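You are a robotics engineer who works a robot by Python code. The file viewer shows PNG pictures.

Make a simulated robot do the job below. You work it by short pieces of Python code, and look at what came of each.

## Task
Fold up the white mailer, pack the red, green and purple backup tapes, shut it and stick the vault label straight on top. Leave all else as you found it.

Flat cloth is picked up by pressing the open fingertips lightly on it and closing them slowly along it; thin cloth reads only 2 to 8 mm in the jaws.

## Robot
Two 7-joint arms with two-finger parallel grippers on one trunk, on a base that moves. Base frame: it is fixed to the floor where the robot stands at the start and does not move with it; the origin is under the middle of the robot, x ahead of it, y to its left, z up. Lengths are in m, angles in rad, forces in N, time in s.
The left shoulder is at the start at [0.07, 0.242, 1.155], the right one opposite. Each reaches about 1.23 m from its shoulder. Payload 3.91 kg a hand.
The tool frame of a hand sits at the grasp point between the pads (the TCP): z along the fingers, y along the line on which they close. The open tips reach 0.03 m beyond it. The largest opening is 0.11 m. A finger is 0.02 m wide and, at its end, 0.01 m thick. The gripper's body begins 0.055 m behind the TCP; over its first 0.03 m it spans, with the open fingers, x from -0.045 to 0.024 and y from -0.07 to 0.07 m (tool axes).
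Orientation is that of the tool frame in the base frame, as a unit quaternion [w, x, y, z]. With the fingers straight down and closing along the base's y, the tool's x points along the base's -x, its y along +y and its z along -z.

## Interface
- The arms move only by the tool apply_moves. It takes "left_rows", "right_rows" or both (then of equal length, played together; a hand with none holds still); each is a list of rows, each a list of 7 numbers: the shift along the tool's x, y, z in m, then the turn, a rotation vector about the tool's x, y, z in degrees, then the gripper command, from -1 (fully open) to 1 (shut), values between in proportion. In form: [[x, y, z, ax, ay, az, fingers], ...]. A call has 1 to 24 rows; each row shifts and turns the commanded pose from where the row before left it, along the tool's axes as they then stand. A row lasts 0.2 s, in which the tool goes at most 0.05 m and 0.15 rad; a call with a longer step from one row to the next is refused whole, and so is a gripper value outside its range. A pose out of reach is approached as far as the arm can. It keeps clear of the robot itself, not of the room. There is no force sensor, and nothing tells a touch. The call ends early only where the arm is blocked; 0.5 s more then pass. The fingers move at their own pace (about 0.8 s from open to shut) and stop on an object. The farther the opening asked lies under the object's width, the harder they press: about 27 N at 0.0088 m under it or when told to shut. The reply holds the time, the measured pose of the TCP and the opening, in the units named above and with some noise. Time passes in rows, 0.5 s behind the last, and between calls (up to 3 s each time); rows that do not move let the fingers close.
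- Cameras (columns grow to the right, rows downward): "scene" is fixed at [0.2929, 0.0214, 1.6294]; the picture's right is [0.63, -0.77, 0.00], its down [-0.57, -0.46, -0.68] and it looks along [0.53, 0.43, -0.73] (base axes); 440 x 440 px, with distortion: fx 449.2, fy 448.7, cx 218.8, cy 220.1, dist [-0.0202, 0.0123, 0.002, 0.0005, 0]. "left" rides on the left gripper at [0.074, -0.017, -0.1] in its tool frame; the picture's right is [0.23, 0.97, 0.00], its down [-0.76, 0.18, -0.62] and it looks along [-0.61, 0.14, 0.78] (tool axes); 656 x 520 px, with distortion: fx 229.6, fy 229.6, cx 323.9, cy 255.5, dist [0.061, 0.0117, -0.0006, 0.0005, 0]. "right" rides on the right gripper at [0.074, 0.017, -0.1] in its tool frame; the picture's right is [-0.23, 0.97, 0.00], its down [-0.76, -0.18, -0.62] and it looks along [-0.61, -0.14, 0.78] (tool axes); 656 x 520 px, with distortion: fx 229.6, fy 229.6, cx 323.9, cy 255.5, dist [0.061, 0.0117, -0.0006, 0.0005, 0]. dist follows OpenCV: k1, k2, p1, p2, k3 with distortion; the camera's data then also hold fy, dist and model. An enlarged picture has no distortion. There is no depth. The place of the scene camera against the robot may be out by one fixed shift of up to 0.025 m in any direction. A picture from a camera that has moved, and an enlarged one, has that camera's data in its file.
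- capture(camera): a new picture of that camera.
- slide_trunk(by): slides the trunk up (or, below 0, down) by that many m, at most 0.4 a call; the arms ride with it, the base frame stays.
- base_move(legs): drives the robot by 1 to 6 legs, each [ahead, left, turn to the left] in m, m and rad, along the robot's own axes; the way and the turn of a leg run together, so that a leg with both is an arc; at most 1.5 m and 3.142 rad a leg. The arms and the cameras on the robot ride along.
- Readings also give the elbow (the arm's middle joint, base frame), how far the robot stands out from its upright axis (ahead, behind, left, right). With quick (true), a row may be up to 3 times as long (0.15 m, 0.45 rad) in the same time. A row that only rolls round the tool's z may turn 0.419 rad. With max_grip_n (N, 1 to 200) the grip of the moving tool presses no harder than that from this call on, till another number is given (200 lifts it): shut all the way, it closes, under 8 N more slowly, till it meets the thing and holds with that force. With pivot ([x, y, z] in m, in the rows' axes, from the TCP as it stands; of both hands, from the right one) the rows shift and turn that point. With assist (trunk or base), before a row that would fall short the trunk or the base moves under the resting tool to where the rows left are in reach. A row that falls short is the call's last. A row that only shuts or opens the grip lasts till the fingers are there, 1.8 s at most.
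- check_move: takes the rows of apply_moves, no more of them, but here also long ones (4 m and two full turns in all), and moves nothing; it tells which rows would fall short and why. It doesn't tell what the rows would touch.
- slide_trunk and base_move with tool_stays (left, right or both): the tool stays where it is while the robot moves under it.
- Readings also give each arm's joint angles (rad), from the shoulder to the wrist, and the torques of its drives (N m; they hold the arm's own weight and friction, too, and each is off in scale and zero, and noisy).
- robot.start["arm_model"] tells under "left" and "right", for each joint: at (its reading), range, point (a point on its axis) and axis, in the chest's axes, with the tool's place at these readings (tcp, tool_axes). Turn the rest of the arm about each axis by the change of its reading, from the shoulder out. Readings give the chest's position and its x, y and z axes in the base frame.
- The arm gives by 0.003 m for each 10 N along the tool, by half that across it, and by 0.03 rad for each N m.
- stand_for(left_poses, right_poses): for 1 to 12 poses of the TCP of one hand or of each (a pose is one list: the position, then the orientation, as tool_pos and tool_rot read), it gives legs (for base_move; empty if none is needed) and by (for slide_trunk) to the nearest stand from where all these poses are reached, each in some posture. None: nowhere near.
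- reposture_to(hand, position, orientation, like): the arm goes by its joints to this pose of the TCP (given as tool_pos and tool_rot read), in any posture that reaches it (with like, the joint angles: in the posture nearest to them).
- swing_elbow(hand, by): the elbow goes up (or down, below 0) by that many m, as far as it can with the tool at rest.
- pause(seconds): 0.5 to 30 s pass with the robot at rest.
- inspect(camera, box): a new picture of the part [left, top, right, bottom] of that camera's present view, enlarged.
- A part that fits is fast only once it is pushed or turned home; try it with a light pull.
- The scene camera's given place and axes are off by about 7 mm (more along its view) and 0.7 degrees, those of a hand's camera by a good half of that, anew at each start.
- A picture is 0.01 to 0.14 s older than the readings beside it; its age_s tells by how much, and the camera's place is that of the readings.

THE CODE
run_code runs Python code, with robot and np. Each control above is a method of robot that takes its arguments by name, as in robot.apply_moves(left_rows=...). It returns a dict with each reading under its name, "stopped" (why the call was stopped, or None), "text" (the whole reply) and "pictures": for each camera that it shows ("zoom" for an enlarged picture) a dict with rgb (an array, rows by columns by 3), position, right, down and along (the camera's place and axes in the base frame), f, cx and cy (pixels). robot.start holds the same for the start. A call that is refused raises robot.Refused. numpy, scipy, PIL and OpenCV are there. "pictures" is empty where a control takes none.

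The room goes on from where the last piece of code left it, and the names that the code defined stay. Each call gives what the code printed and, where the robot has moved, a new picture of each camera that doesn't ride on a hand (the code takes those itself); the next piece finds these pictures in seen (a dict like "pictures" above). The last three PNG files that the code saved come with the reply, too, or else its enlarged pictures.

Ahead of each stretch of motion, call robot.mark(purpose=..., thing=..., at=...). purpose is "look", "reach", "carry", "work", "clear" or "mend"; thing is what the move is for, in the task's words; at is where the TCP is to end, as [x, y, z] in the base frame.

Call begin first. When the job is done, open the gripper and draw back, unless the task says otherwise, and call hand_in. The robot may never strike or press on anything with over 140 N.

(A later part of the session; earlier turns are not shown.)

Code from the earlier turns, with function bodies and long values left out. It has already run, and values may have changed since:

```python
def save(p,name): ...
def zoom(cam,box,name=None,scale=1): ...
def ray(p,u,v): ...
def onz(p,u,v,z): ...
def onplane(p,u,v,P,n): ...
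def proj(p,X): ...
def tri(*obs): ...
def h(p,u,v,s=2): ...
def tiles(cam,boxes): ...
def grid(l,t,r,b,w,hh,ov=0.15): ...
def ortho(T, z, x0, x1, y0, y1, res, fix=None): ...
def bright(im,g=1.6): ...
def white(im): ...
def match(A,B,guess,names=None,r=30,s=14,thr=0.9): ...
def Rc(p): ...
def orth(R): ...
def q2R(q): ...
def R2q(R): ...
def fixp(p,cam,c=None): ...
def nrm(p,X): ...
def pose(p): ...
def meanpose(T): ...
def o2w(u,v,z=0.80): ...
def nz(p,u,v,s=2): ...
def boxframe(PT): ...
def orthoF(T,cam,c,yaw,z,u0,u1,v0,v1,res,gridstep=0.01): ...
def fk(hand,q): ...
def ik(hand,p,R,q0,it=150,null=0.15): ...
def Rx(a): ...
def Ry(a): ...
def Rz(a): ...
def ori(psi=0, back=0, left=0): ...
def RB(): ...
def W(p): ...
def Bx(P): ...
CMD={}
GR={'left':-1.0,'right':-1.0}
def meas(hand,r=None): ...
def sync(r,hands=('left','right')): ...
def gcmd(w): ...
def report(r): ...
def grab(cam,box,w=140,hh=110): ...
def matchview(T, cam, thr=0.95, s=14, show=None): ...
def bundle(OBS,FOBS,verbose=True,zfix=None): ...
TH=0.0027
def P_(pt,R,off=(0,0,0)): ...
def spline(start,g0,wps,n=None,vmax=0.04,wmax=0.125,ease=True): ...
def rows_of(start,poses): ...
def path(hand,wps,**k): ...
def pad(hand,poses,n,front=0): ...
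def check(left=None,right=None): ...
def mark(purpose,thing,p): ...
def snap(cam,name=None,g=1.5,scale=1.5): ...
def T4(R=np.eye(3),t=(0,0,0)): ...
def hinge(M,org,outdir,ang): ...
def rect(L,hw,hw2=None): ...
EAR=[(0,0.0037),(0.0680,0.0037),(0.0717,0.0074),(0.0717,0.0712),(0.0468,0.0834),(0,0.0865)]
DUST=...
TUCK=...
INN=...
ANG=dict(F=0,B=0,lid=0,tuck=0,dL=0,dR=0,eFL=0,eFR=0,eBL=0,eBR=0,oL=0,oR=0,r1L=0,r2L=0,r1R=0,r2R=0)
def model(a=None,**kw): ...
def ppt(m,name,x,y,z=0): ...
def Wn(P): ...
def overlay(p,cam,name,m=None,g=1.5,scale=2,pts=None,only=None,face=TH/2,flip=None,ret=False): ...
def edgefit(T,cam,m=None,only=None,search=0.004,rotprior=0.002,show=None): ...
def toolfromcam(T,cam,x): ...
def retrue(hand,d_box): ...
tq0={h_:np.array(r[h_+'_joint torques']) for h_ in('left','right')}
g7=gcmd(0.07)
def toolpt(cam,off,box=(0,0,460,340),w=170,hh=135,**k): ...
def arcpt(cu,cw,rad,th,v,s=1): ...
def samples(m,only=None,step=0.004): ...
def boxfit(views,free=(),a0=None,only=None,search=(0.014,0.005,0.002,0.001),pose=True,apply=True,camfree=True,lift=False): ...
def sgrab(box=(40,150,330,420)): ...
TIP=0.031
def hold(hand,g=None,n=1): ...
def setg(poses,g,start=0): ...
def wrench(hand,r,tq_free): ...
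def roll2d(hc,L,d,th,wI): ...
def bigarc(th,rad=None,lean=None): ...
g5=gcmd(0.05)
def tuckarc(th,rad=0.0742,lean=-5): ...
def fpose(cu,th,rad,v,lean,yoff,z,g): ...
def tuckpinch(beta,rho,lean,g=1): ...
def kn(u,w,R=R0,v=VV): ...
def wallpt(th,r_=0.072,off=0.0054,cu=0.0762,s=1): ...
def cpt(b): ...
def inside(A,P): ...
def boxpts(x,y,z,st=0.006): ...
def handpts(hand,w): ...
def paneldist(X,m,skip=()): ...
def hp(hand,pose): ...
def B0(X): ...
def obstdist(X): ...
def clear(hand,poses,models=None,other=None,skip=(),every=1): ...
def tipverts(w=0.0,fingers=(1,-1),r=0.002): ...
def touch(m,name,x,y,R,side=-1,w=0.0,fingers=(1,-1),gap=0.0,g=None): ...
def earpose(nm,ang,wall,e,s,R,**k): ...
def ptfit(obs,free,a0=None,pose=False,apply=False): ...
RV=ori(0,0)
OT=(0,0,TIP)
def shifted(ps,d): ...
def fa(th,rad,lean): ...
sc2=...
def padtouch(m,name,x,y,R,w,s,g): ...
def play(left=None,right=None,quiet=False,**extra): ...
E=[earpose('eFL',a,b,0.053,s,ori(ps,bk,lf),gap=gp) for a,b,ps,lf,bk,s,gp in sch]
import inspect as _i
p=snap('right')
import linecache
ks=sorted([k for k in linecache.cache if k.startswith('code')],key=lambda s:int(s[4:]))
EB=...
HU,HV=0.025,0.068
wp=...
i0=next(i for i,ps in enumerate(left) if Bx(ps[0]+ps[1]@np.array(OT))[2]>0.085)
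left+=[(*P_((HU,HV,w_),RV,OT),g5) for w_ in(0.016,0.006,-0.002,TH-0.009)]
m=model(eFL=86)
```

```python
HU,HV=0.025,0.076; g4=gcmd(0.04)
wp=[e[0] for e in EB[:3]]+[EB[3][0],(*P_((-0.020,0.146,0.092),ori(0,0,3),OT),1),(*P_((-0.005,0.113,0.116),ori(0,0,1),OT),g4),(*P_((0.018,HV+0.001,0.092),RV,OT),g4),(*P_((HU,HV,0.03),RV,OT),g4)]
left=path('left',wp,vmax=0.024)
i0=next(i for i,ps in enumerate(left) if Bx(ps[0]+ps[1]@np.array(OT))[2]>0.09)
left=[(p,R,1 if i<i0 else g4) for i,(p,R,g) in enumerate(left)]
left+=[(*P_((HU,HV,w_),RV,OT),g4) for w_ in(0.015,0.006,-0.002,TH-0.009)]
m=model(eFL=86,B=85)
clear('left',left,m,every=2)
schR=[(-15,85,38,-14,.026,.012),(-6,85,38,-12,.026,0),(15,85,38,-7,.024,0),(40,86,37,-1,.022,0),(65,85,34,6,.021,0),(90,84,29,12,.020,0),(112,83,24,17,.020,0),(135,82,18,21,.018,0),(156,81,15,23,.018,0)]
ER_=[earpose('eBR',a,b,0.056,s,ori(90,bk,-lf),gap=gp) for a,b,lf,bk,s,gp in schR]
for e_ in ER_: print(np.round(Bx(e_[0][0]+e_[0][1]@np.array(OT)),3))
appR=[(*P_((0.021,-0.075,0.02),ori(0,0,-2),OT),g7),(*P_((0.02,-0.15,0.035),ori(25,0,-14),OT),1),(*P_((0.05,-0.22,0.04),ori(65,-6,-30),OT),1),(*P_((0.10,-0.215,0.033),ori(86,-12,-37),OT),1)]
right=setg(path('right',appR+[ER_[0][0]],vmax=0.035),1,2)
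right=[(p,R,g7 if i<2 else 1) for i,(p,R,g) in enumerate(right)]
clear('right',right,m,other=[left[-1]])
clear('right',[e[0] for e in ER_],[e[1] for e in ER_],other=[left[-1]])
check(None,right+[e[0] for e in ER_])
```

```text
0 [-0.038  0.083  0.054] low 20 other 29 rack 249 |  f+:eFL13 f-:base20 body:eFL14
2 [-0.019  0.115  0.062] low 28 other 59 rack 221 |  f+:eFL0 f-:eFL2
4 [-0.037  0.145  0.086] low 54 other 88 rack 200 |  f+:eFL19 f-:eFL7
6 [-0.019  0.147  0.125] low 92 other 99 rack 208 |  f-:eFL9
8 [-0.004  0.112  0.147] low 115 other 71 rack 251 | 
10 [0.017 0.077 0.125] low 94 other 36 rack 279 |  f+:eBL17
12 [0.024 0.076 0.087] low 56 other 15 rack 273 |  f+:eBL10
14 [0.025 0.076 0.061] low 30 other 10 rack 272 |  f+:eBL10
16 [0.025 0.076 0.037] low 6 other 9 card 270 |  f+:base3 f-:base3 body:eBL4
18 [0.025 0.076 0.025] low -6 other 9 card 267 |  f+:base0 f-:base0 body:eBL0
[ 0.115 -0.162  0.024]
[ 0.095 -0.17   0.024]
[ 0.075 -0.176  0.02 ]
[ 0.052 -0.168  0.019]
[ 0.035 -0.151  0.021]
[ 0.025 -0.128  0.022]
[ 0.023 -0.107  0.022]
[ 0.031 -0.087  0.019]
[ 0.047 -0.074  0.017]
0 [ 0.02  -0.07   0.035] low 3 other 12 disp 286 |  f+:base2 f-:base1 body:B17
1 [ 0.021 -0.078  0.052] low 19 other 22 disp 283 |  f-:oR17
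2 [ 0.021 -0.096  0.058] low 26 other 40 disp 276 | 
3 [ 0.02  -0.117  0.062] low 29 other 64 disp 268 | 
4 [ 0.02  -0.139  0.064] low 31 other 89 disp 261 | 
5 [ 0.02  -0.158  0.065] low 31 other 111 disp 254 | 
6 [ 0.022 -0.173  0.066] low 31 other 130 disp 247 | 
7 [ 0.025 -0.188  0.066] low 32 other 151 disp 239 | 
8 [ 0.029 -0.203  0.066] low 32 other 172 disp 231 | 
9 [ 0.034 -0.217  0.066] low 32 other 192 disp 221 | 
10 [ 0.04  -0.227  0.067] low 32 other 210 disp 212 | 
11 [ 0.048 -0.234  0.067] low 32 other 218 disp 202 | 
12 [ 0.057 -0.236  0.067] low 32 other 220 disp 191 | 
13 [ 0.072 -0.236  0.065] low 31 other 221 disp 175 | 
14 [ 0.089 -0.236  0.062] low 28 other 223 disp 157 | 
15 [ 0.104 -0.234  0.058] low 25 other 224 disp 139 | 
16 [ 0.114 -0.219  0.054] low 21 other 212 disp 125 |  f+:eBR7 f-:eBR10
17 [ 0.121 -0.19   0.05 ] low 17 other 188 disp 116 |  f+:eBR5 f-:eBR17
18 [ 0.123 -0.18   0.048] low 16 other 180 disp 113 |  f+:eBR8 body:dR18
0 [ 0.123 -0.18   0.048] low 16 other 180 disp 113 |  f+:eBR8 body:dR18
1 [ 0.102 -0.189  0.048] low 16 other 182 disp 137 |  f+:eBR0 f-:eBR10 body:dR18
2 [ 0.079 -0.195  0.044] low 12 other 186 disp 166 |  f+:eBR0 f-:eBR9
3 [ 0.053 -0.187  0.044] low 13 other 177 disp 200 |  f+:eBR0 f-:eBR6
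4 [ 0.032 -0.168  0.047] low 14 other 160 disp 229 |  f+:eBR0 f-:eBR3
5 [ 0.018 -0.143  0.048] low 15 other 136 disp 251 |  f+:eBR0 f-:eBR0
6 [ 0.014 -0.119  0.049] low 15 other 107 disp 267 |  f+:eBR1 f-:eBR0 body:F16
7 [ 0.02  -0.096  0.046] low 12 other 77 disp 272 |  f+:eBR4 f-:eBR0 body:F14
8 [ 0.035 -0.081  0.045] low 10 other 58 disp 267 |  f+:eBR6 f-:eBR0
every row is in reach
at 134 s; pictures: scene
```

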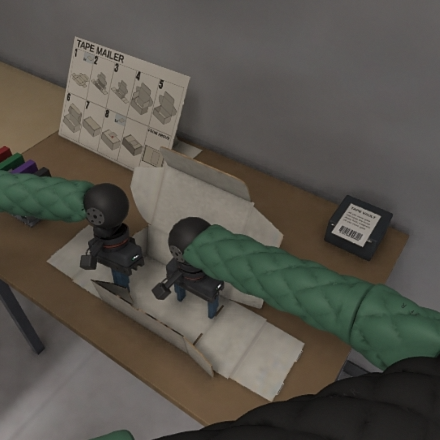

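```python
appR=[(*P_((0.021,-0.075,0.02),ori(0,0,-2),OT),g7),(*P_((0.025,-0.15,0.035),ori(25,0,-14),OT),1),(*P_((0.06,-0.22,0.04),ori(65,-6,-30),OT),1),(*P_((0.118,-0.215,0.033),ori(84,-12,-37),OT),1),(*P_((0.128,-0.185,0.028),ori(89,-14,-38),OT),1)]
ER0=earpose('eBR',-15,82,0.056,.026,ori(90,-14,-38),gap=0.014)[0]
right=path('right',appR+[ER0],vmax=0.035); right=[(p,R,g7 if i<2 else 1) for i,(p,R,g) in enumerate(right)]
clear('right',right[-6:],model(eFL=86,B=80),other=[left[-1]])
robot.pause(seconds=2.5)
mark('reach','white mailer (hold the base)',left[-1][0])
r=play(left)
mark('reach','white mailer (right rear ear)',right[-1][0])
r=play(None,right)
ANG.update(eFL=86,B=84)
T=sgrab((30,100,340,410))
boxfit([('scene',T)],free=('B','lid','eBR','F','eFR'),only=[k for k in model() if k not in('tuck','eBL','eFL')],search=(0.012,0.004,0.001))
z=zoom('scene',[40,130,320,410]); overlay(z,'scene','a.png')
overlay(snap('left'),'left','b.png',scale=1.5)
overlay(snap('right'),'right','c.png',scale=1.5)
```

```text
0 [ 0.083 -0.237  0.065] low 31 other 222 disp 164 | 
1 [ 0.105 -0.236  0.062] low 28 other 225 disp 142 | 
2 [ 0.122 -0.234  0.058] low 25 other 227 disp 122 | 
3 [ 0.134 -0.21   0.053] low 20 other 209 disp 104 |  f+:eBR15
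4 [ 0.131 -0.187  0.048] low 15 other 189 disp 105 |  f+:eBR11 body:dR17
5 [ 0.126 -0.18   0.046] low 13 other 181 disp 109 |  f+:eBR8 body:dR12
left box [0.0242 0.0767 0.0326] err mm [-0.8  0.7  7.9] rot [ 1.2 -1.7  1. ] w 0.0401 q [ 0.82  0.67 -1.29  2.04  0.93 -1.64  1.31] elb [-0.15  0.55  0.22]
right box [ 0.021  -0.0679  0.0347] err mm [1.4 0.5 9. ] rot [-0.  -0.2 -0.4] w 0.07 q [ 1.28  0.63 -1.82  2.01  1.15 -1.3   1.42] elb [-0.08 -0.54  0.38]
left box [0.0252 0.076  0.0344] err mm [0.2 0.  9.7] rot [ 1.3 -1.6  0.9] w 0.0395 q [ 0.82  0.67 -1.29  2.04  0.92 -1.64  1.31] elb [-0.15  0.55  0.22]
right box [ 0.1254 -0.1785  0.0458] err mm [-0.7  1.8  0.2] rot [ 0.1 -0.   0.1] w 0.0001 q [ 1.18  0.85 -1.64  1.69  1.99 -1.01 -1.12] elb [-0.17 -0.63  0.37]
shift mm [ 0.1 -0.1] yaw -0.08 {'B': np.float64(78.1), 'lid': np.float64(-15.1), 'eBR': np.float64(-15.3), 'F': np.float64(79.8), 'eFR': np.float64(-11.7)} cams [-0.  0. -0.] med 0.28 {'B': 2, 'F': 109, 'base': 59, 'dL': 14, 'dR': 57, 'eBR': 52, 'eFR': 14, 'iL': 74, 'iR': 76, 'lid': 30, 'oL': 22, 'oR': 33, 'rL': 1, 'rR': 2, 'sL-1': 17, 'sR-1': 18, 'sR1': 18}
at 145 s; pictures: scene, a.png, b.png, c.png
```

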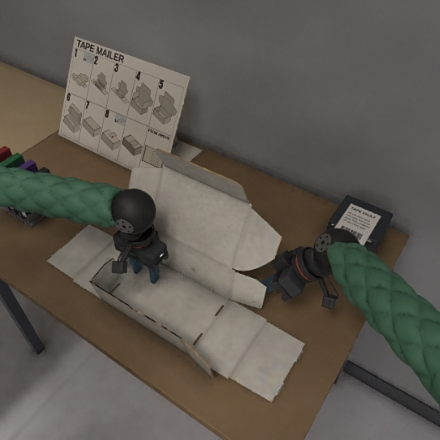

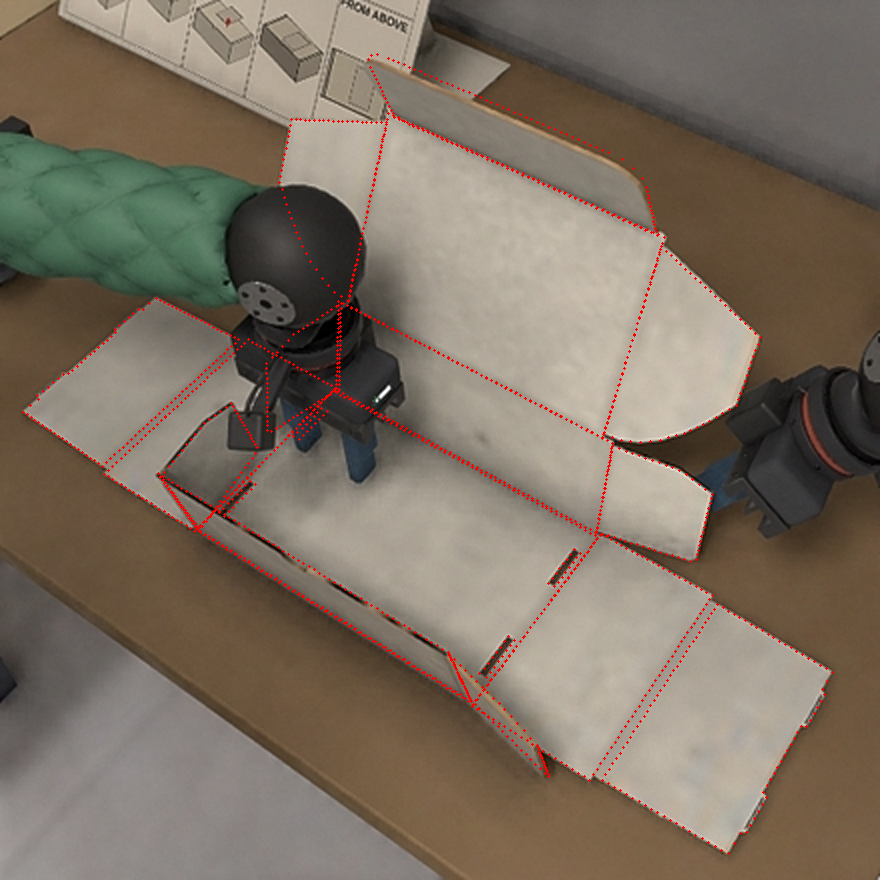

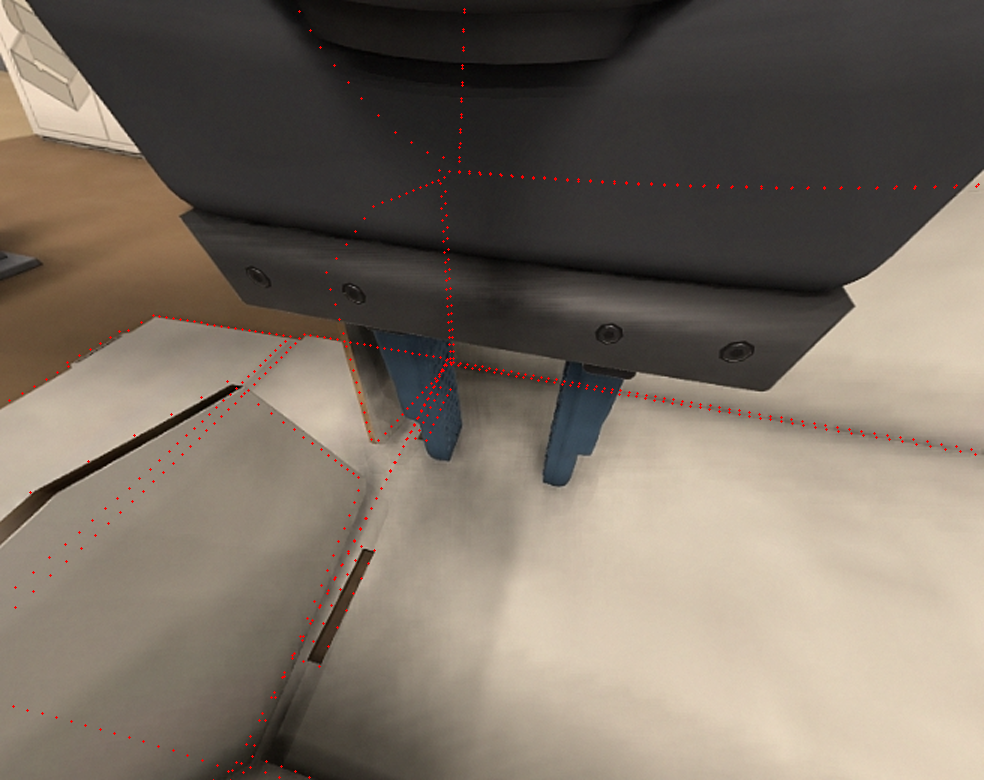

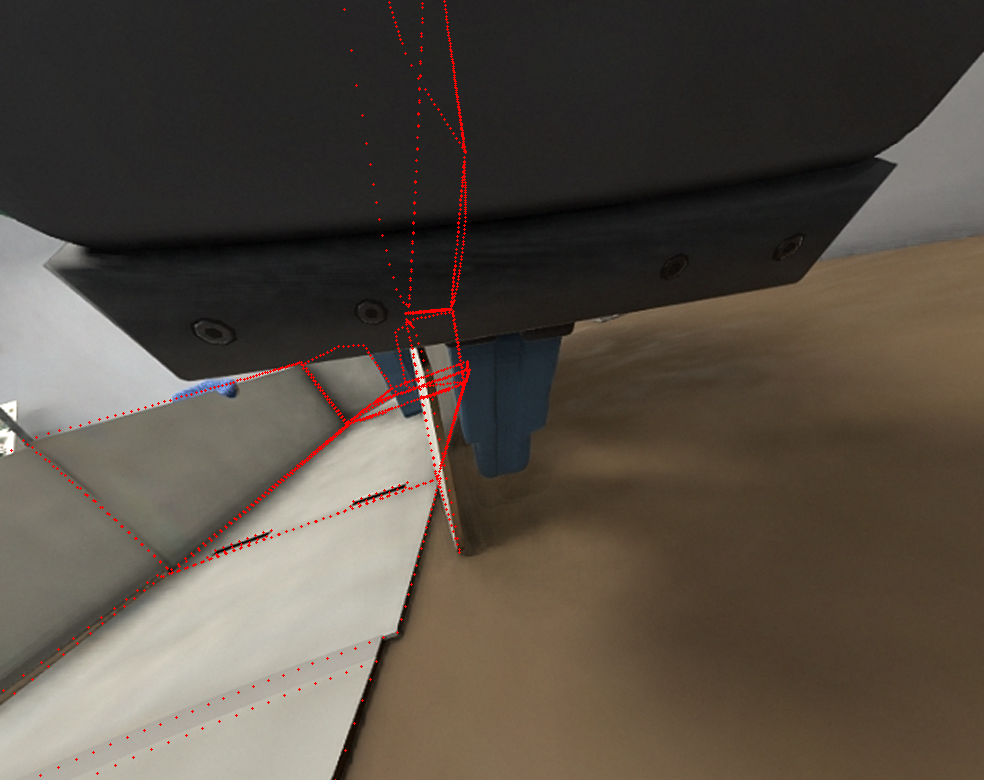

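```python
ANG['tuck']=52
schR=[(-6,79,38,-12,.026,0),(15,82,38,-7,.024,0),(40,84,37,-1,.022,0),(65,82,34,6,.021,0),(90,79,29,12,.020,0),(112,77,24,17,.020,0),(135,76,18,21,.018,0),(156,75,15,23,.018,0)]
ER_=[earpose('eBR',a,b,0.056,s,ori(90,bk,-lf),gap=gp) for a,b,lf,bk,s,gp in schR]
clear('right',[e[0] for e in ER_],[e[1] for e in ER_])
right=setg(path('right',[e[0] for e in ER_],vmax=0.03,wmax=0.11),1); print(len(right))
mark('work','white mailer (right rear ear)',right[-1][0])
r=play(None,right); print(r['right_joint torques'])
m=ER_[-1][1]
z=zoom('scene',[110,220,250,360]); overlay(z,'scene','a.png',m=m,scale=1)
overlay(snap('left'),'left','b.png',m=m,scale=1.5)
overlay(snap('right'),'right','c.png',m=m,scale=1.5)
```

```text
0 [ 0.104 -0.19   0.045] low 13 other 185 disp 134 |  f+:eBR0 f-:eBR10 body:dR19
1 [ 0.08  -0.195  0.045] low 13 other 186 disp 165 |  f+:eBR0 f-:eBR9
2 [ 0.054 -0.187  0.045] low 14 other 177 disp 200 |  f+:eBR0 f-:eBR6
3 [ 0.034 -0.168  0.049] low 16 other 159 disp 228 |  f+:eBR0 f-:eBR3
4 [ 0.021 -0.143  0.053] low 19 other 136 disp 250 |  f+:eBR0 f-:eBR0
5 [ 0.017 -0.119  0.054] low 20 other 107 disp 264 |  f+:eBR1 f-:eBR0
6 [ 0.023 -0.096  0.05 ] low 16 other 77 disp 270 |  f+:eBR4 f-:eBR0
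7 [ 0.037 -0.081  0.047] low 13 other 57 disp 265 |  f+:eBR5 f-:eBR0
10
left box [0.025  0.0761 0.0343] err mm [ 0.2 -0.1  9.6] rot [ 1.3 -1.6  0.9] w 0.0399 q [ 0.82  0.67 -1.29  2.04  0.92 -1.64  1.31] elb [-0.15  0.55  0.22]
right box [ 0.0352 -0.0798  0.0479] err mm [-2.   1.3  0.9] rot [-0.   0.  -0.2] w 0.0001 q [ 1.14  0.78 -1.74  2.15  0.64 -1.09  0.05] elb [-0.15 -0.6   0.34]
[37.91, 4.9, 13.92, 2.94, -0.24, 0.31, 0.32]
at 147 s; pictures: scene, a.png, b.png, c.png
```

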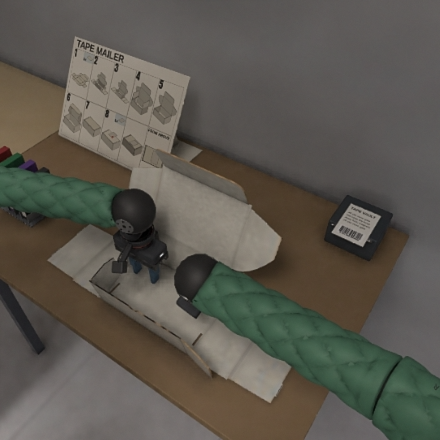

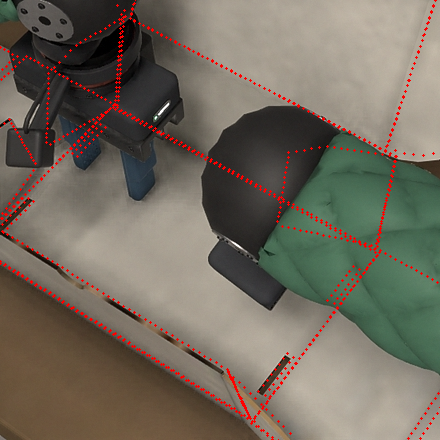

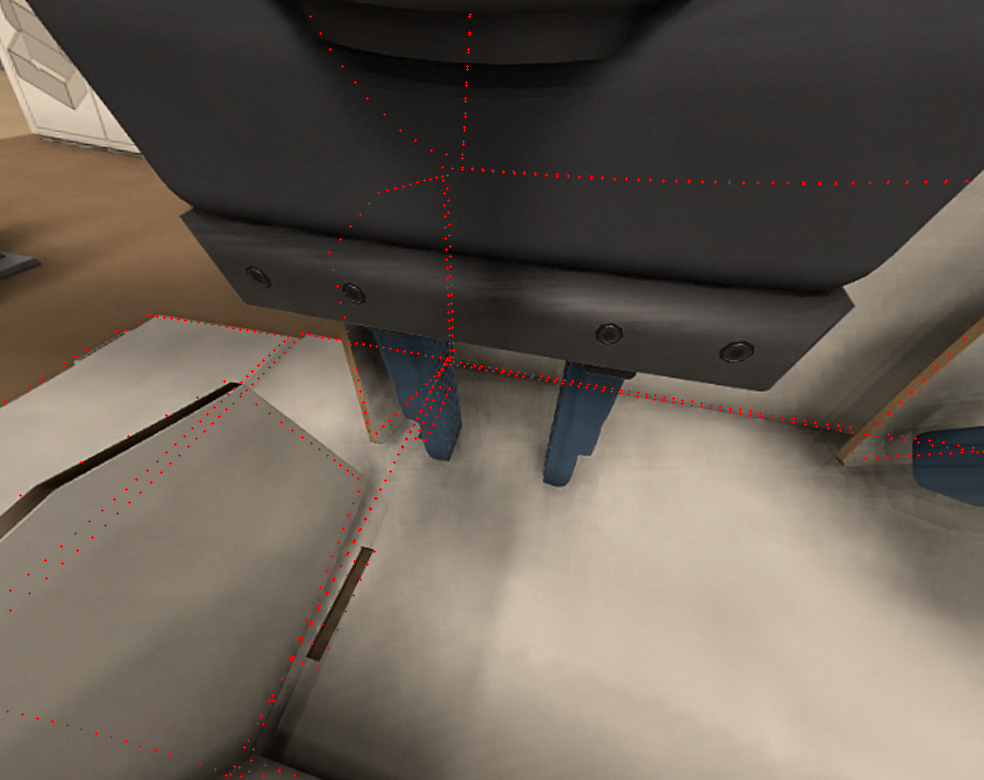

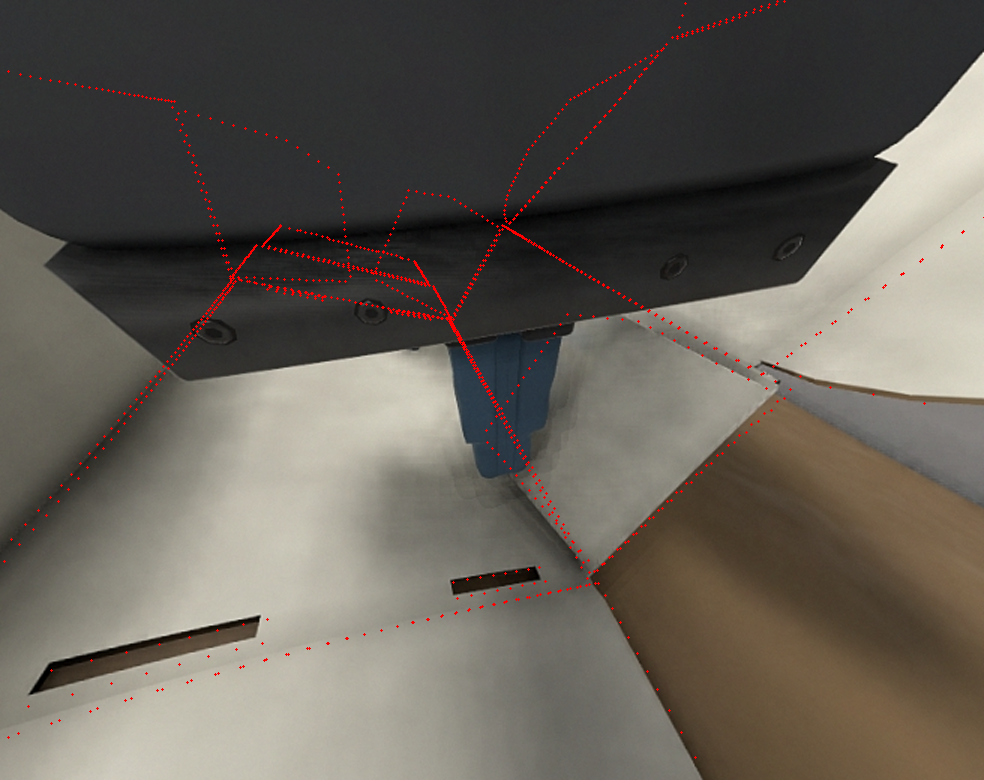

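```python
bkR=[earpose('eBR',a,78,0.056,s,ori(ps,bk,-lf),gap=gp)[0] for a,ps,lf,bk,s,gp in((135,90,18,21,.018,0),(112,89,21,17,.02,0),(92,87,21,14,.022,0),(72,85,19,12,.024,0.003))]
schF=[(-11,80,66,8,9,.024,.010),(-2,81,62,8,9,.024,0),(20,85,54,8,8,.022,0),(45,86,44,10,5,.022,0),(68,85,34,11,0,.023,0),(90,83,24,11,-3,.025,0),(112,82,14,11,-6,.026,0),(135,80,6,11,-9,.025,0),(157,79,0,11,-11,.023,0)]
EF=[earpose('eFR',a,b,0.053,s,ori(ps,bk,-lf),gap=gp) for a,b,ps,lf,bk,s,gp in schF]
go=[(*P_((-0.005,-0.19,0.03),ori(82,11,-15),OT),1),(*P_((-0.065,-0.217,0.03),ori(77,10,-11),OT),1),(*P_((-0.113,-0.21,0.028),ori(72,9,-9),OT),1),(*P_((-0.124,-0.185,0.025),ori(68,9,-8),OT),1)]
r1=setg(path('right',bkR+go+[EF[0][0]],vmax=0.03),1)
m=model(eBR=84)
clear('right',r1[3:],m); clear('right',[e[0] for e in EF],[model(eBR=84,eFR=s[0],F=s[1]) for s in schF])
r2=setg(spline(r1[-1],1,[e[0] for e in EF[1:]],vmax=0.03,wmax=0.12),1)
check(None,r1+r2); print(len(r1),len(r2))
```

```text
0 [ 0.029 -0.155  0.06 ] low 26 other 136 disp 246 |  f+:eBR9 f-:eBR12
1 [ 0.019 -0.177  0.06 ] low 26 other 156 disp 255 | 
2 [-0.006 -0.195  0.059] low 25 other 174 disp 277 | 
3 [-0.03 -0.21  0.06] low 25 other 191 disp 299 | 
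4 [-0.057 -0.222  0.06 ] low 26 other 207 disp 324 | 
5 [-0.084 -0.221  0.06 ] low 26 other 212 disp 350 |  f+:eFR18
6 [-0.113 -0.216  0.059] low 25 other 214 disp 377 |  f+:eFR16 f-:eFR16
7 [-0.128 -0.196  0.056] low 23 other 197 disp 392 |  f-:eFR9
8 [-0.123 -0.178  0.051] low 17 other 179 disp 387 |  f+:eFR20 f-:eFR6
9 [-0.118 -0.173  0.047] low 14 other 172 disp 382 |  f+:eFR16 f-:eFR2
0 [-0.118 -0.173  0.047] low 14 other 172 disp 382 |  f+:eFR17 f-:eFR3
1 [-0.1   -0.177  0.05 ] low 17 other 171 disp 364 |  f+:eFR8 f-:eFR0
2 [-0.078 -0.175  0.051] low 18 other 163 disp 343 |  f+:eFR5 f-:eFR0
3 [-0.051 -0.168  0.053] low 19 other 145 disp 316 |  f+:eFR0 f-:eFR0
4 [-0.034 -0.157  0.055] low 21 other 120 disp 300 |  f+:eFR0 f-:eFR4
5 [-0.029 -0.137  0.059] low 26 other 92 disp 301 |  f+:eFR0 f-:eFR8
6 [-0.021 -0.114  0.061] low 27 other 64 disp 301 |  f+:eFR0 f-:eFR9 body:eBR20
7 [-0.028 -0.094  0.059] low 25 other 45 disp 310 |  f+:eFR0 f-:eFR6 body:eBR15
8 [-0.043 -0.081  0.054] low 20 other 34 disp 325 |  f+:eFR0 f-:eFR2 body:eBR20
every row is in reach
13 13
at 147 s; pictures: scene
```

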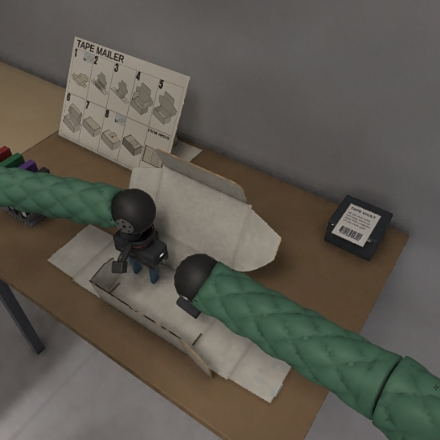

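```python
robot.pause(seconds=3.0)
mark('reach','white mailer (right front ear)',r1[-1][0])
r=play(None,r1,quiet=True)
mark('work','white mailer (right front ear)',r2[-1][0])
r=play(None,r2); print(r['right_joint torques'])
ANG.update(eBR=84)
m=model(eFR=156,F=79)
z=zoom('scene',[130,240,290,400]); overlay(z,'scene','a.png',m=m,scale=1.5)
overlay(snap('left'),'left','b.png',m=m,scale=1.5)
overlay(snap('right'),'right','c.png',m=m,scale=1.5)
```

```text
left box [0.0254 0.0756 0.0343] err mm [ 0.6 -0.5  9.6] rot [ 1.2 -1.7  0.8] w 0.0402 q [ 0.82  0.67 -1.29  2.04  0.92 -1.64  1.31] elb [-0.15  0.55  0.22]
right box [-0.0428 -0.0808  0.056 ] err mm [ 0.1 -0.2  1.8] rot [ 0.3 -0.  -0.1] w 0.0001 q [ 1.06  0.76 -1.56  2.11  1.3  -1.32  1.29] elb [-0.15 -0.59  0.31]
[38.62, 5.47, 15.67, 4.41, 0.77, 0.25, 0.41]
at 156 s; pictures: scene, a.png, b.png, c.png
```

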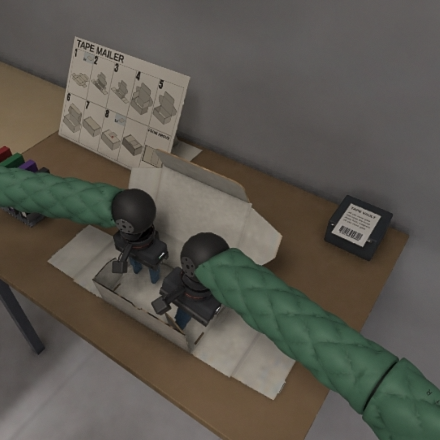

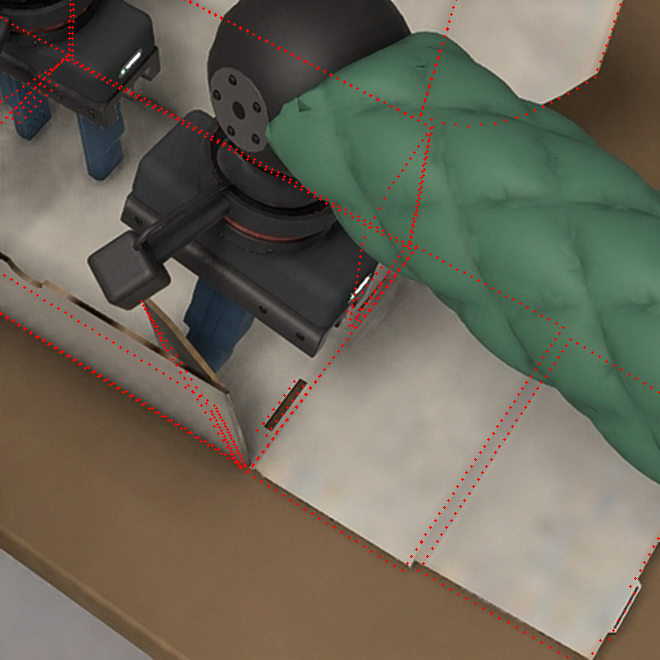

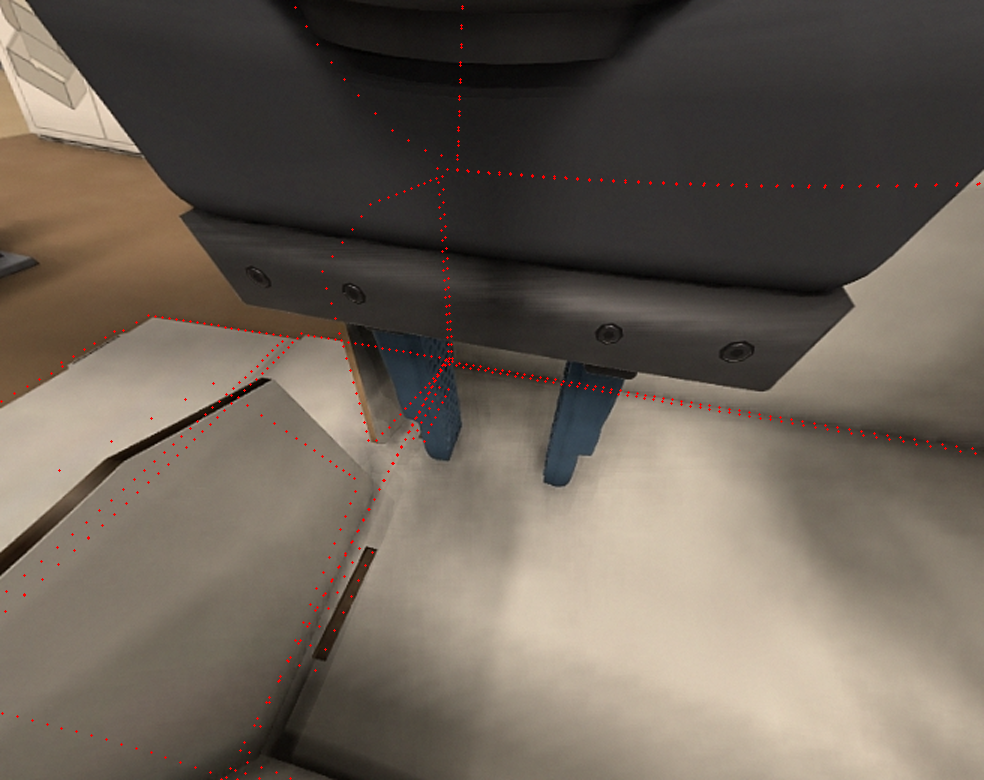

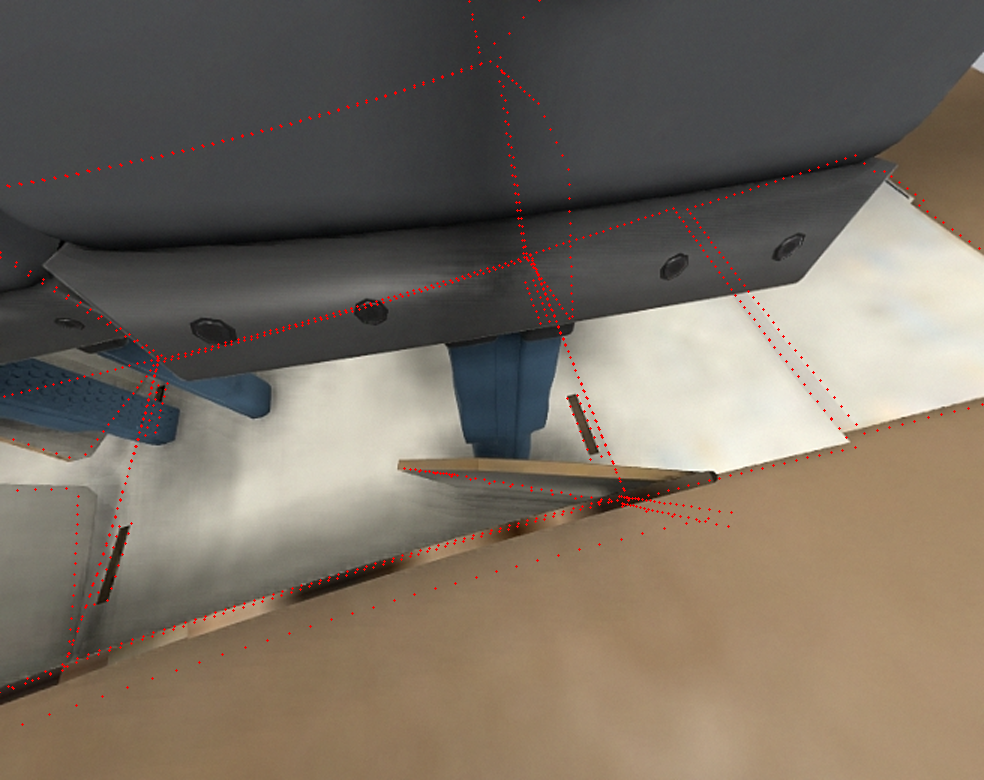

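```python
bkF=[earpose('eFR',a,83,0.053,s,ori(0,bk,-lf),gap=gp)[0] for a,lf,bk,s,gp in((135,11,-9,.025,0),(112,10,-6,.027,0),(92,9,-3,.028,0),(76,8,-1,.028,0.003))]
OPR=np.array((0,-0.055,TIP))   # outer pad's tip edge of the right hand, fully open
pre=(*P_((0,-0.311,0.004),ori(0,0,-3.5),OPR),-1)
right=path('right',bkF+[(*P_((-0.012,-0.19,0.032),ori(0,0,-6),OT),1),(*P_((-0.001,-0.247,0.024),ori(0,0,-4),OT),-1),pre],vmax=0.028)
i0=next(i for i,ps in enumerate(right) if Bx(ps[0])[1]<-0.18)
right=[(p,R,1 if i<i0 else -1) for i,(p,R,g) in enumerate(right)]
print(len(right),i0); clear('right',right[i0-2:],model(eFR=85)); check(None,right)
robot.pause(seconds=3.0)
mark('reach','white mailer (right side flap)',right[-1][0])
r=play(None,right); tq0['right']=np.array(r['right_joint torques'])
ANG.update(eFR=85)
T=sgrab((30,100,340,410))
boxfit([('scene',T)],free=('B','lid','F'),only=[k for k in model() if k not in('tuck','eBL','eFL','eBR','eFR')],search=(0.006,0.003,0.001))
z=zoom('scene',[130,240,290,400]); overlay(z,'scene','a.png',scale=2)
prr=snap('right'); overlay(prr,'right','c.png',scale=1.5)
```

```text
9 4
0 [-0.024 -0.13   0.063] low 30 other 81 disp 306 |  f+:eFR0 f-:eFR1
1 [-0.035 -0.155  0.063] low 30 other 106 disp 316 |  f+:eFR16
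2 [-0.018 -0.181  0.063] low 24 other 122 disp 299 |  f+:eFR0
3 [-0.008 -0.21   0.062] low 25 other 150 disp 288 |  f+:eFR15
4 [-0.002 -0.241  0.058] low 21 other 181 disp 281 |  f-:iR19
5 [-0.    -0.255  0.046] low 11 other 196 disp 278 |  f+:oR16 f-:iR11
6 [ 0.    -0.258  0.038] low 3 other 198 disp 276 |  f+:oR8 f-:iR8
every row is in reach
left box [0.0253 0.0757 0.0343] err mm [ 0.6 -0.4  9.6] rot [ 1.2 -1.6  0.9] w 0.0403 q [ 0.82  0.67 -1.29  2.04  0.93 -1.64  1.31] elb [-0.15  0.55  0.22]
right box [ 0.0004 -0.2583  0.04  ] err mm [ 0.4 -0.3  1.7] rot [0.2 0.  0.1] w 0.11 q [ 1.07  1.02 -1.59  2.11  1.14 -1.27  1.11] elb [-0.24 -0.69  0.37]
shift mm [ 1.9 -0.9] yaw 0.3 {'B': np.float64(78.8), 'lid': np.float64(-15.2), 'F': np.float64(80.2)} cams [-0.  0. -0.] med 0.21 {'B': 23, 'F': 105, 'base': 59, 'dL': 12, 'dR': 50, 'iL': 74, 'iR': 44, 'lid': 45, 'oL': 22, 'oR': 40, 'rL': 2, 'rR': 3, 'sL-1': 16, 'sR-1': 5, 'sR1': 4}
at 161 s; pictures: scene, a.png, c.png
```

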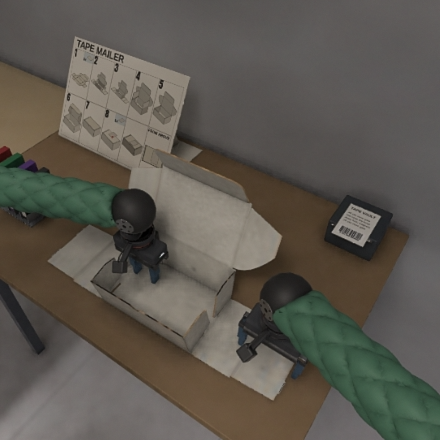

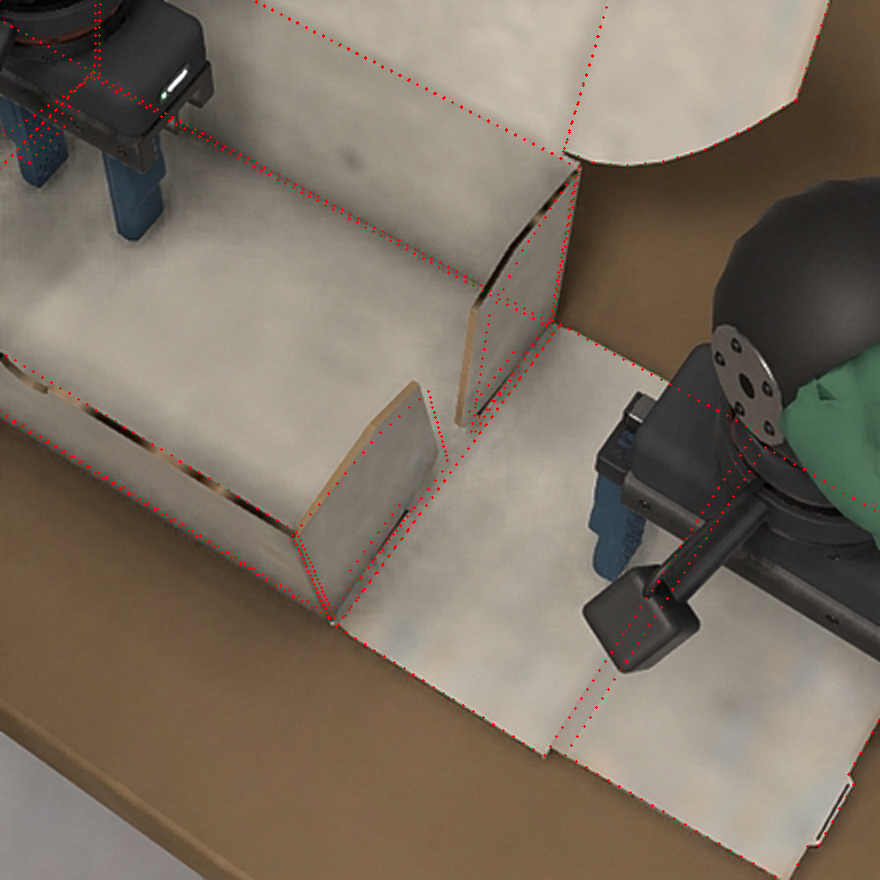

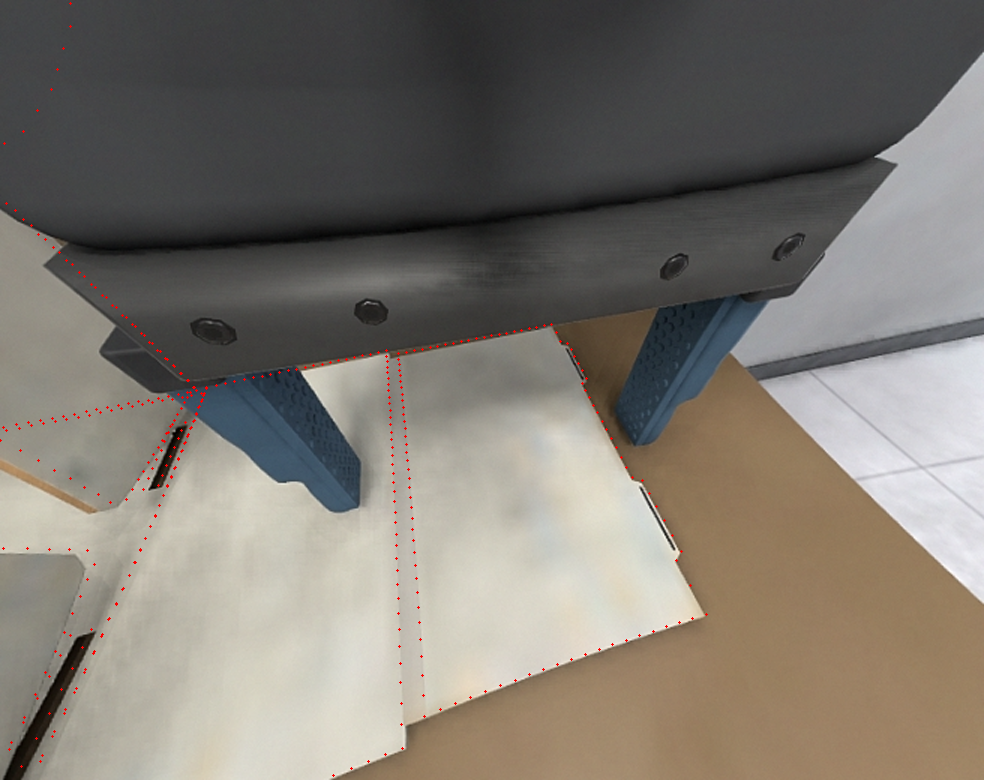

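```python
ptfit([('scene',z,'eBR',.0717,.0074,459,425),('scene',z,'eBR',.0717,.0712,473,309),('scene',z,'eFR',.0717,-.0712,417,382),('scene',z,'eFR',.0468,-.0834,373,428)],('eBR','eFR'),apply=True)
TR6=grab('right',(160,0,656,310),170,135)
x=boxfit([('right',TR6)],only=['iR','oR','rR','sR1','sR-1'],pose=False,apply=False,search=(0.004,0.002,0.001)); print('cam shift box',1000*RB().T@x[-3:])
p,R=toolfromcam(TR6,'right',np.r_[x[-3:],0,0,0]); print('pad',Bx(p+R@OPR),'inner',Bx(p+R@np.array((0,.055,TIP))),'cmd',Bx(CMD['right'][0]+CMD['right'][1]@OPR))
z2=zoom('right',[190,180,290,280]); overlay(z2,'right','a.png',pts=[p+R@np.array((s*.01,-.055,TIP)) for s in(-1,1)])
z3=zoom('right',[190,130,270,210]); overlay(z3,'right','b.png')
```

```text
{'eBR': 89.8, 'eFR': 90.3} shift [-0. -0.] 0.0 res mm [0.6 0.8 0.8 0.1]
shift mm [-0. -0.] yaw -0.0 {} cams [0.2 0.  1.5] med 0.1 {'iR': 76, 'oR': 18, 'rR': 2, 'sR-1': 17, 'sR1': 18}
cam shift box [0.1758 0.0271 1.4986]
pad [-0.0036 -0.3092  0.0049] inner [-0.0033 -0.1995  0.0122] cmd [-0.0036 -0.3101  0.004 ]
at 161 s; pictures: a.png, b.png
```

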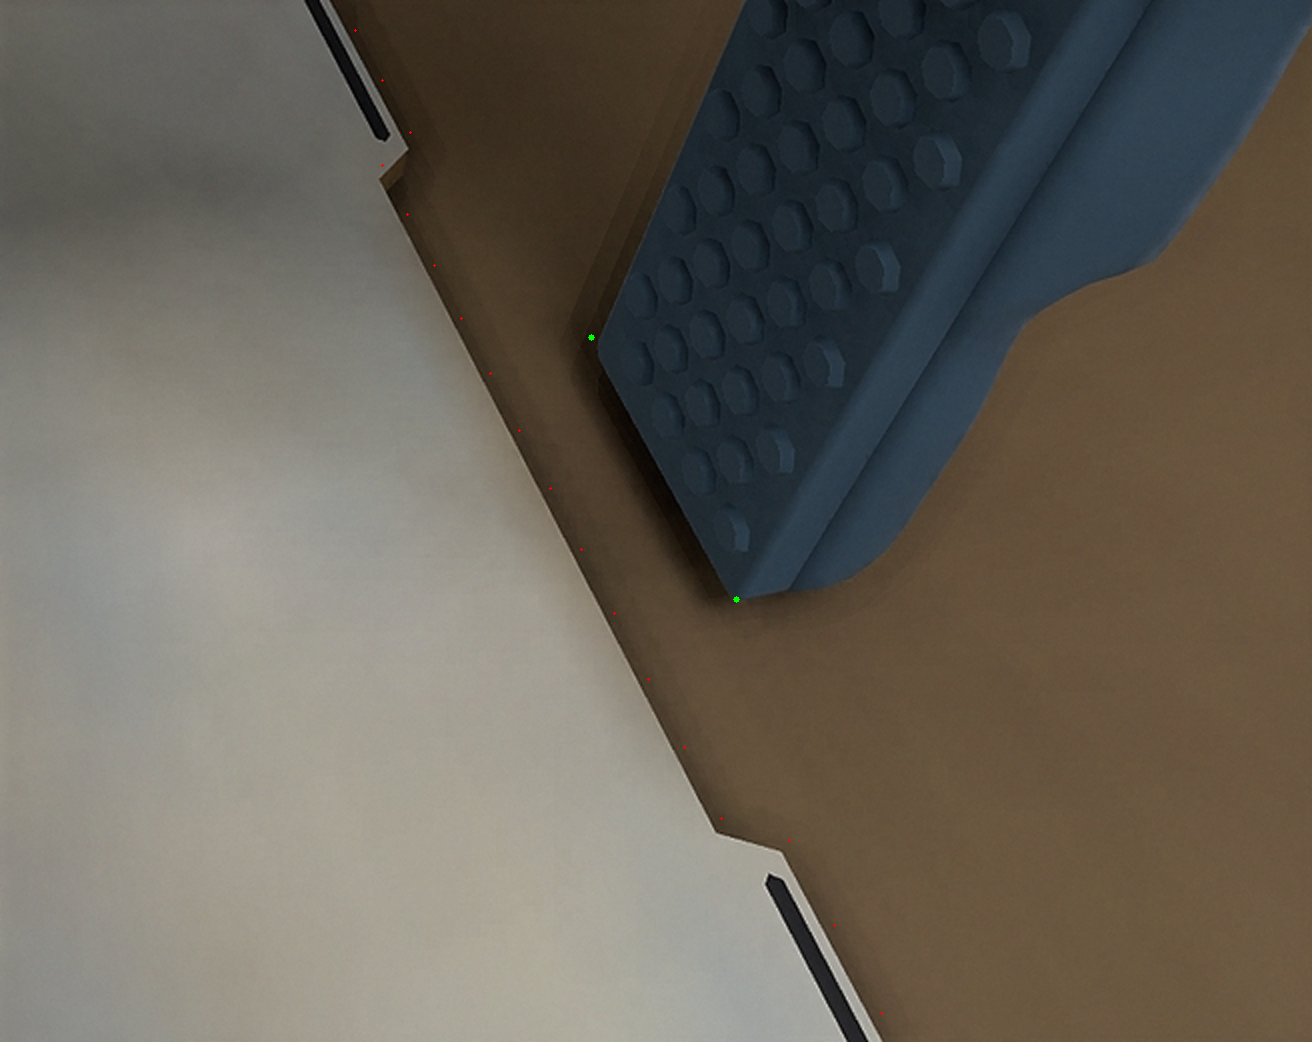

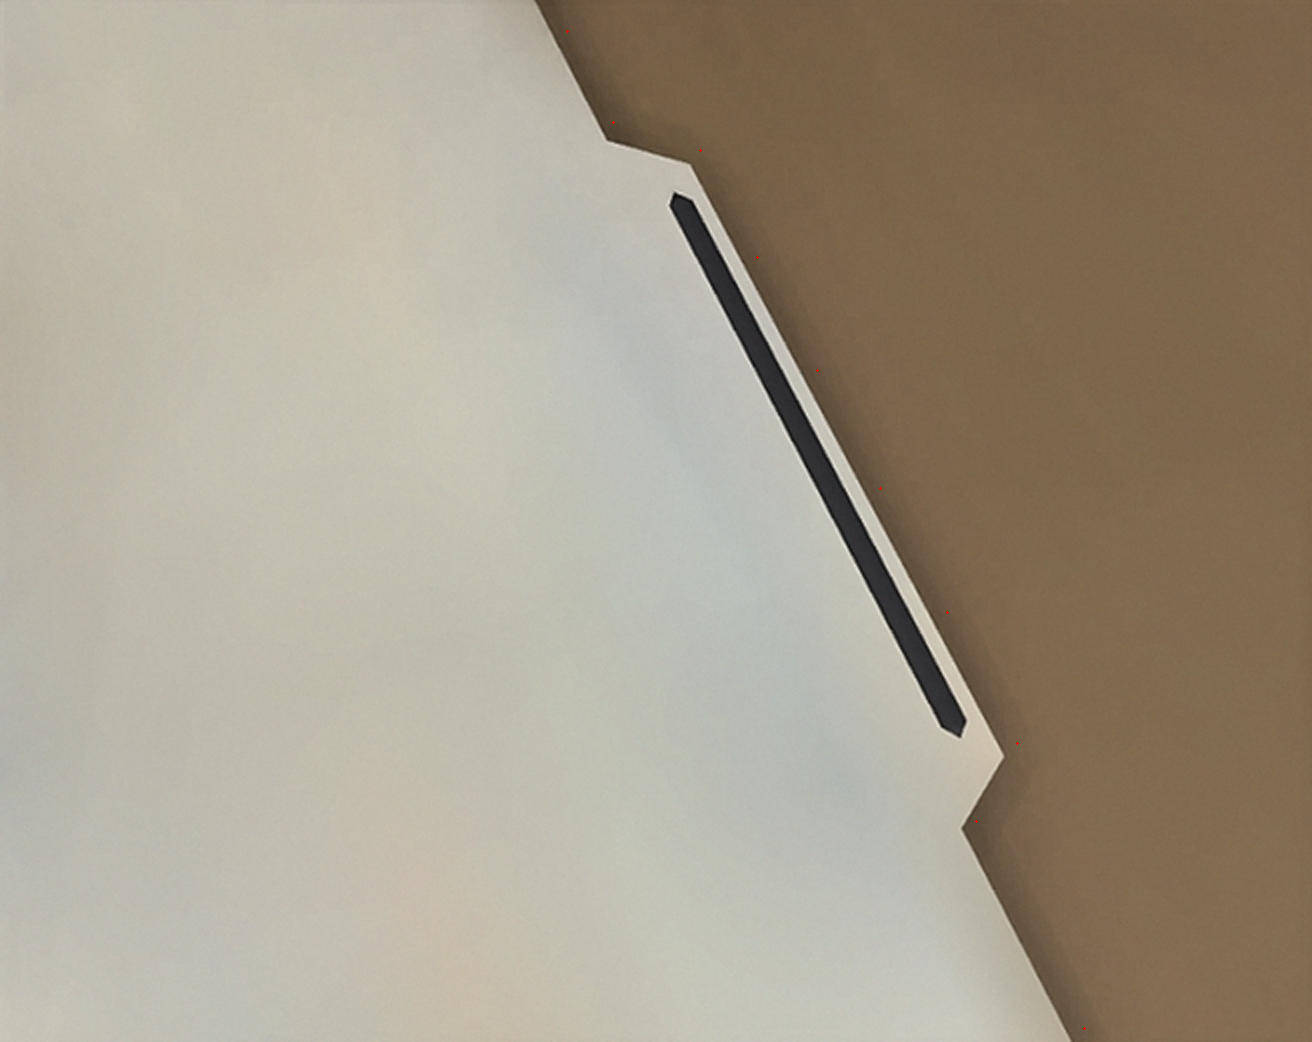

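```python
BIAS=np.array((0,0.0009,0.0009))
def liftR(th,lean,itf=0.0052):
    m=model(r1R=0.42*th,r2R=0.58*th); return (*P_(ppt(m,'iR',0.0868-itf,0,-0.0006)+(-0.003,0,0)-BIAS,ori(0,0,-lean),OPR),-1),m
sl=[(*P_(np.array((-0.003,-x,w_))-BIAS,ori(0,0,-3.5),OPR),-1) for x,w_ in((0.3075,-0.0005),(0.3055,-0.002),(0.3015,-0.002),(0.2985,-0.0017))]
LF=[liftR(t,l) for t,l in((0,3.5),(2.5,1.7),(6,-1),(10,-3.5),(15,-3.5),(20,-2))]
right=sl+[l[0] for l in LF]
left=[(*P_(Bx(CMD['left'][0])-(0,0,0.003),RB().T@CMD['left'][1]),GR['left'])]
clear('right',[l[0] for l in LF],[l[1] for l in LF]); check(left,right)
mark('work','white mailer (right side flap)',liftR(68,18)[0][0])
r=play(left,right); print('force',RB().T@wrench('right',r,tq0['right']))
m=LF[-1][1]
z2=zoom('right',[190,180,290,280]); overlay(z2,'right','a.png',m=m,scale=1)
z=zoom('scene',[190,270,320,400]); overlay(z,'scene','b.png',m=m,scale=1.5)
prr=snap('right'); overlay(prr,'right','c.png',m=m,scale=1.5)
```

```text
0 [-0.003 -0.246  0.034] low 0 other 187 disp 276 |  f+:oR4 f-:iR0
1 [-0.003 -0.244  0.036] low 3 other 184 disp 276 |  f+:oR4 f-:iR0
2 [-0.003 -0.243  0.039] low 6 other 180 disp 277 |  f+:oR4 f-:iR0
3 [-0.003 -0.241  0.042] low 7 other 176 disp 277 |  f+:oR4 f-:iR0
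4 [-0.003 -0.239  0.049] low 14 other 174 disp 278 |  f+:oR12 f-:iR0
5 [-0.003 -0.238  0.058] low 24 other 174 disp 279 |  f-:iR0
every row is in reach
left box [0.023  0.0763 0.0336] err mm [-0.3 -0.6 11.9] rot [ 1.2 -1.7  0.9] w 0.039 q [ 0.82  0.67 -1.29  2.04  0.93 -1.64  1.31] elb [-0.15  0.55  0.22]
right box [-0.0033 -0.2393  0.06  ] err mm [-0.3 -1.5  2.2] rot [-1.2  0.2 -0.4] w 0.1101 q [ 1.13  0.96 -1.61  2.14  1.11 -1.42  1.2 ] elb [-0.22 -0.67  0.37]
force [ -3.0308 -15.764    0.5   ]
at 164 s; pictures: scene, a.png, b.png, c.png
```

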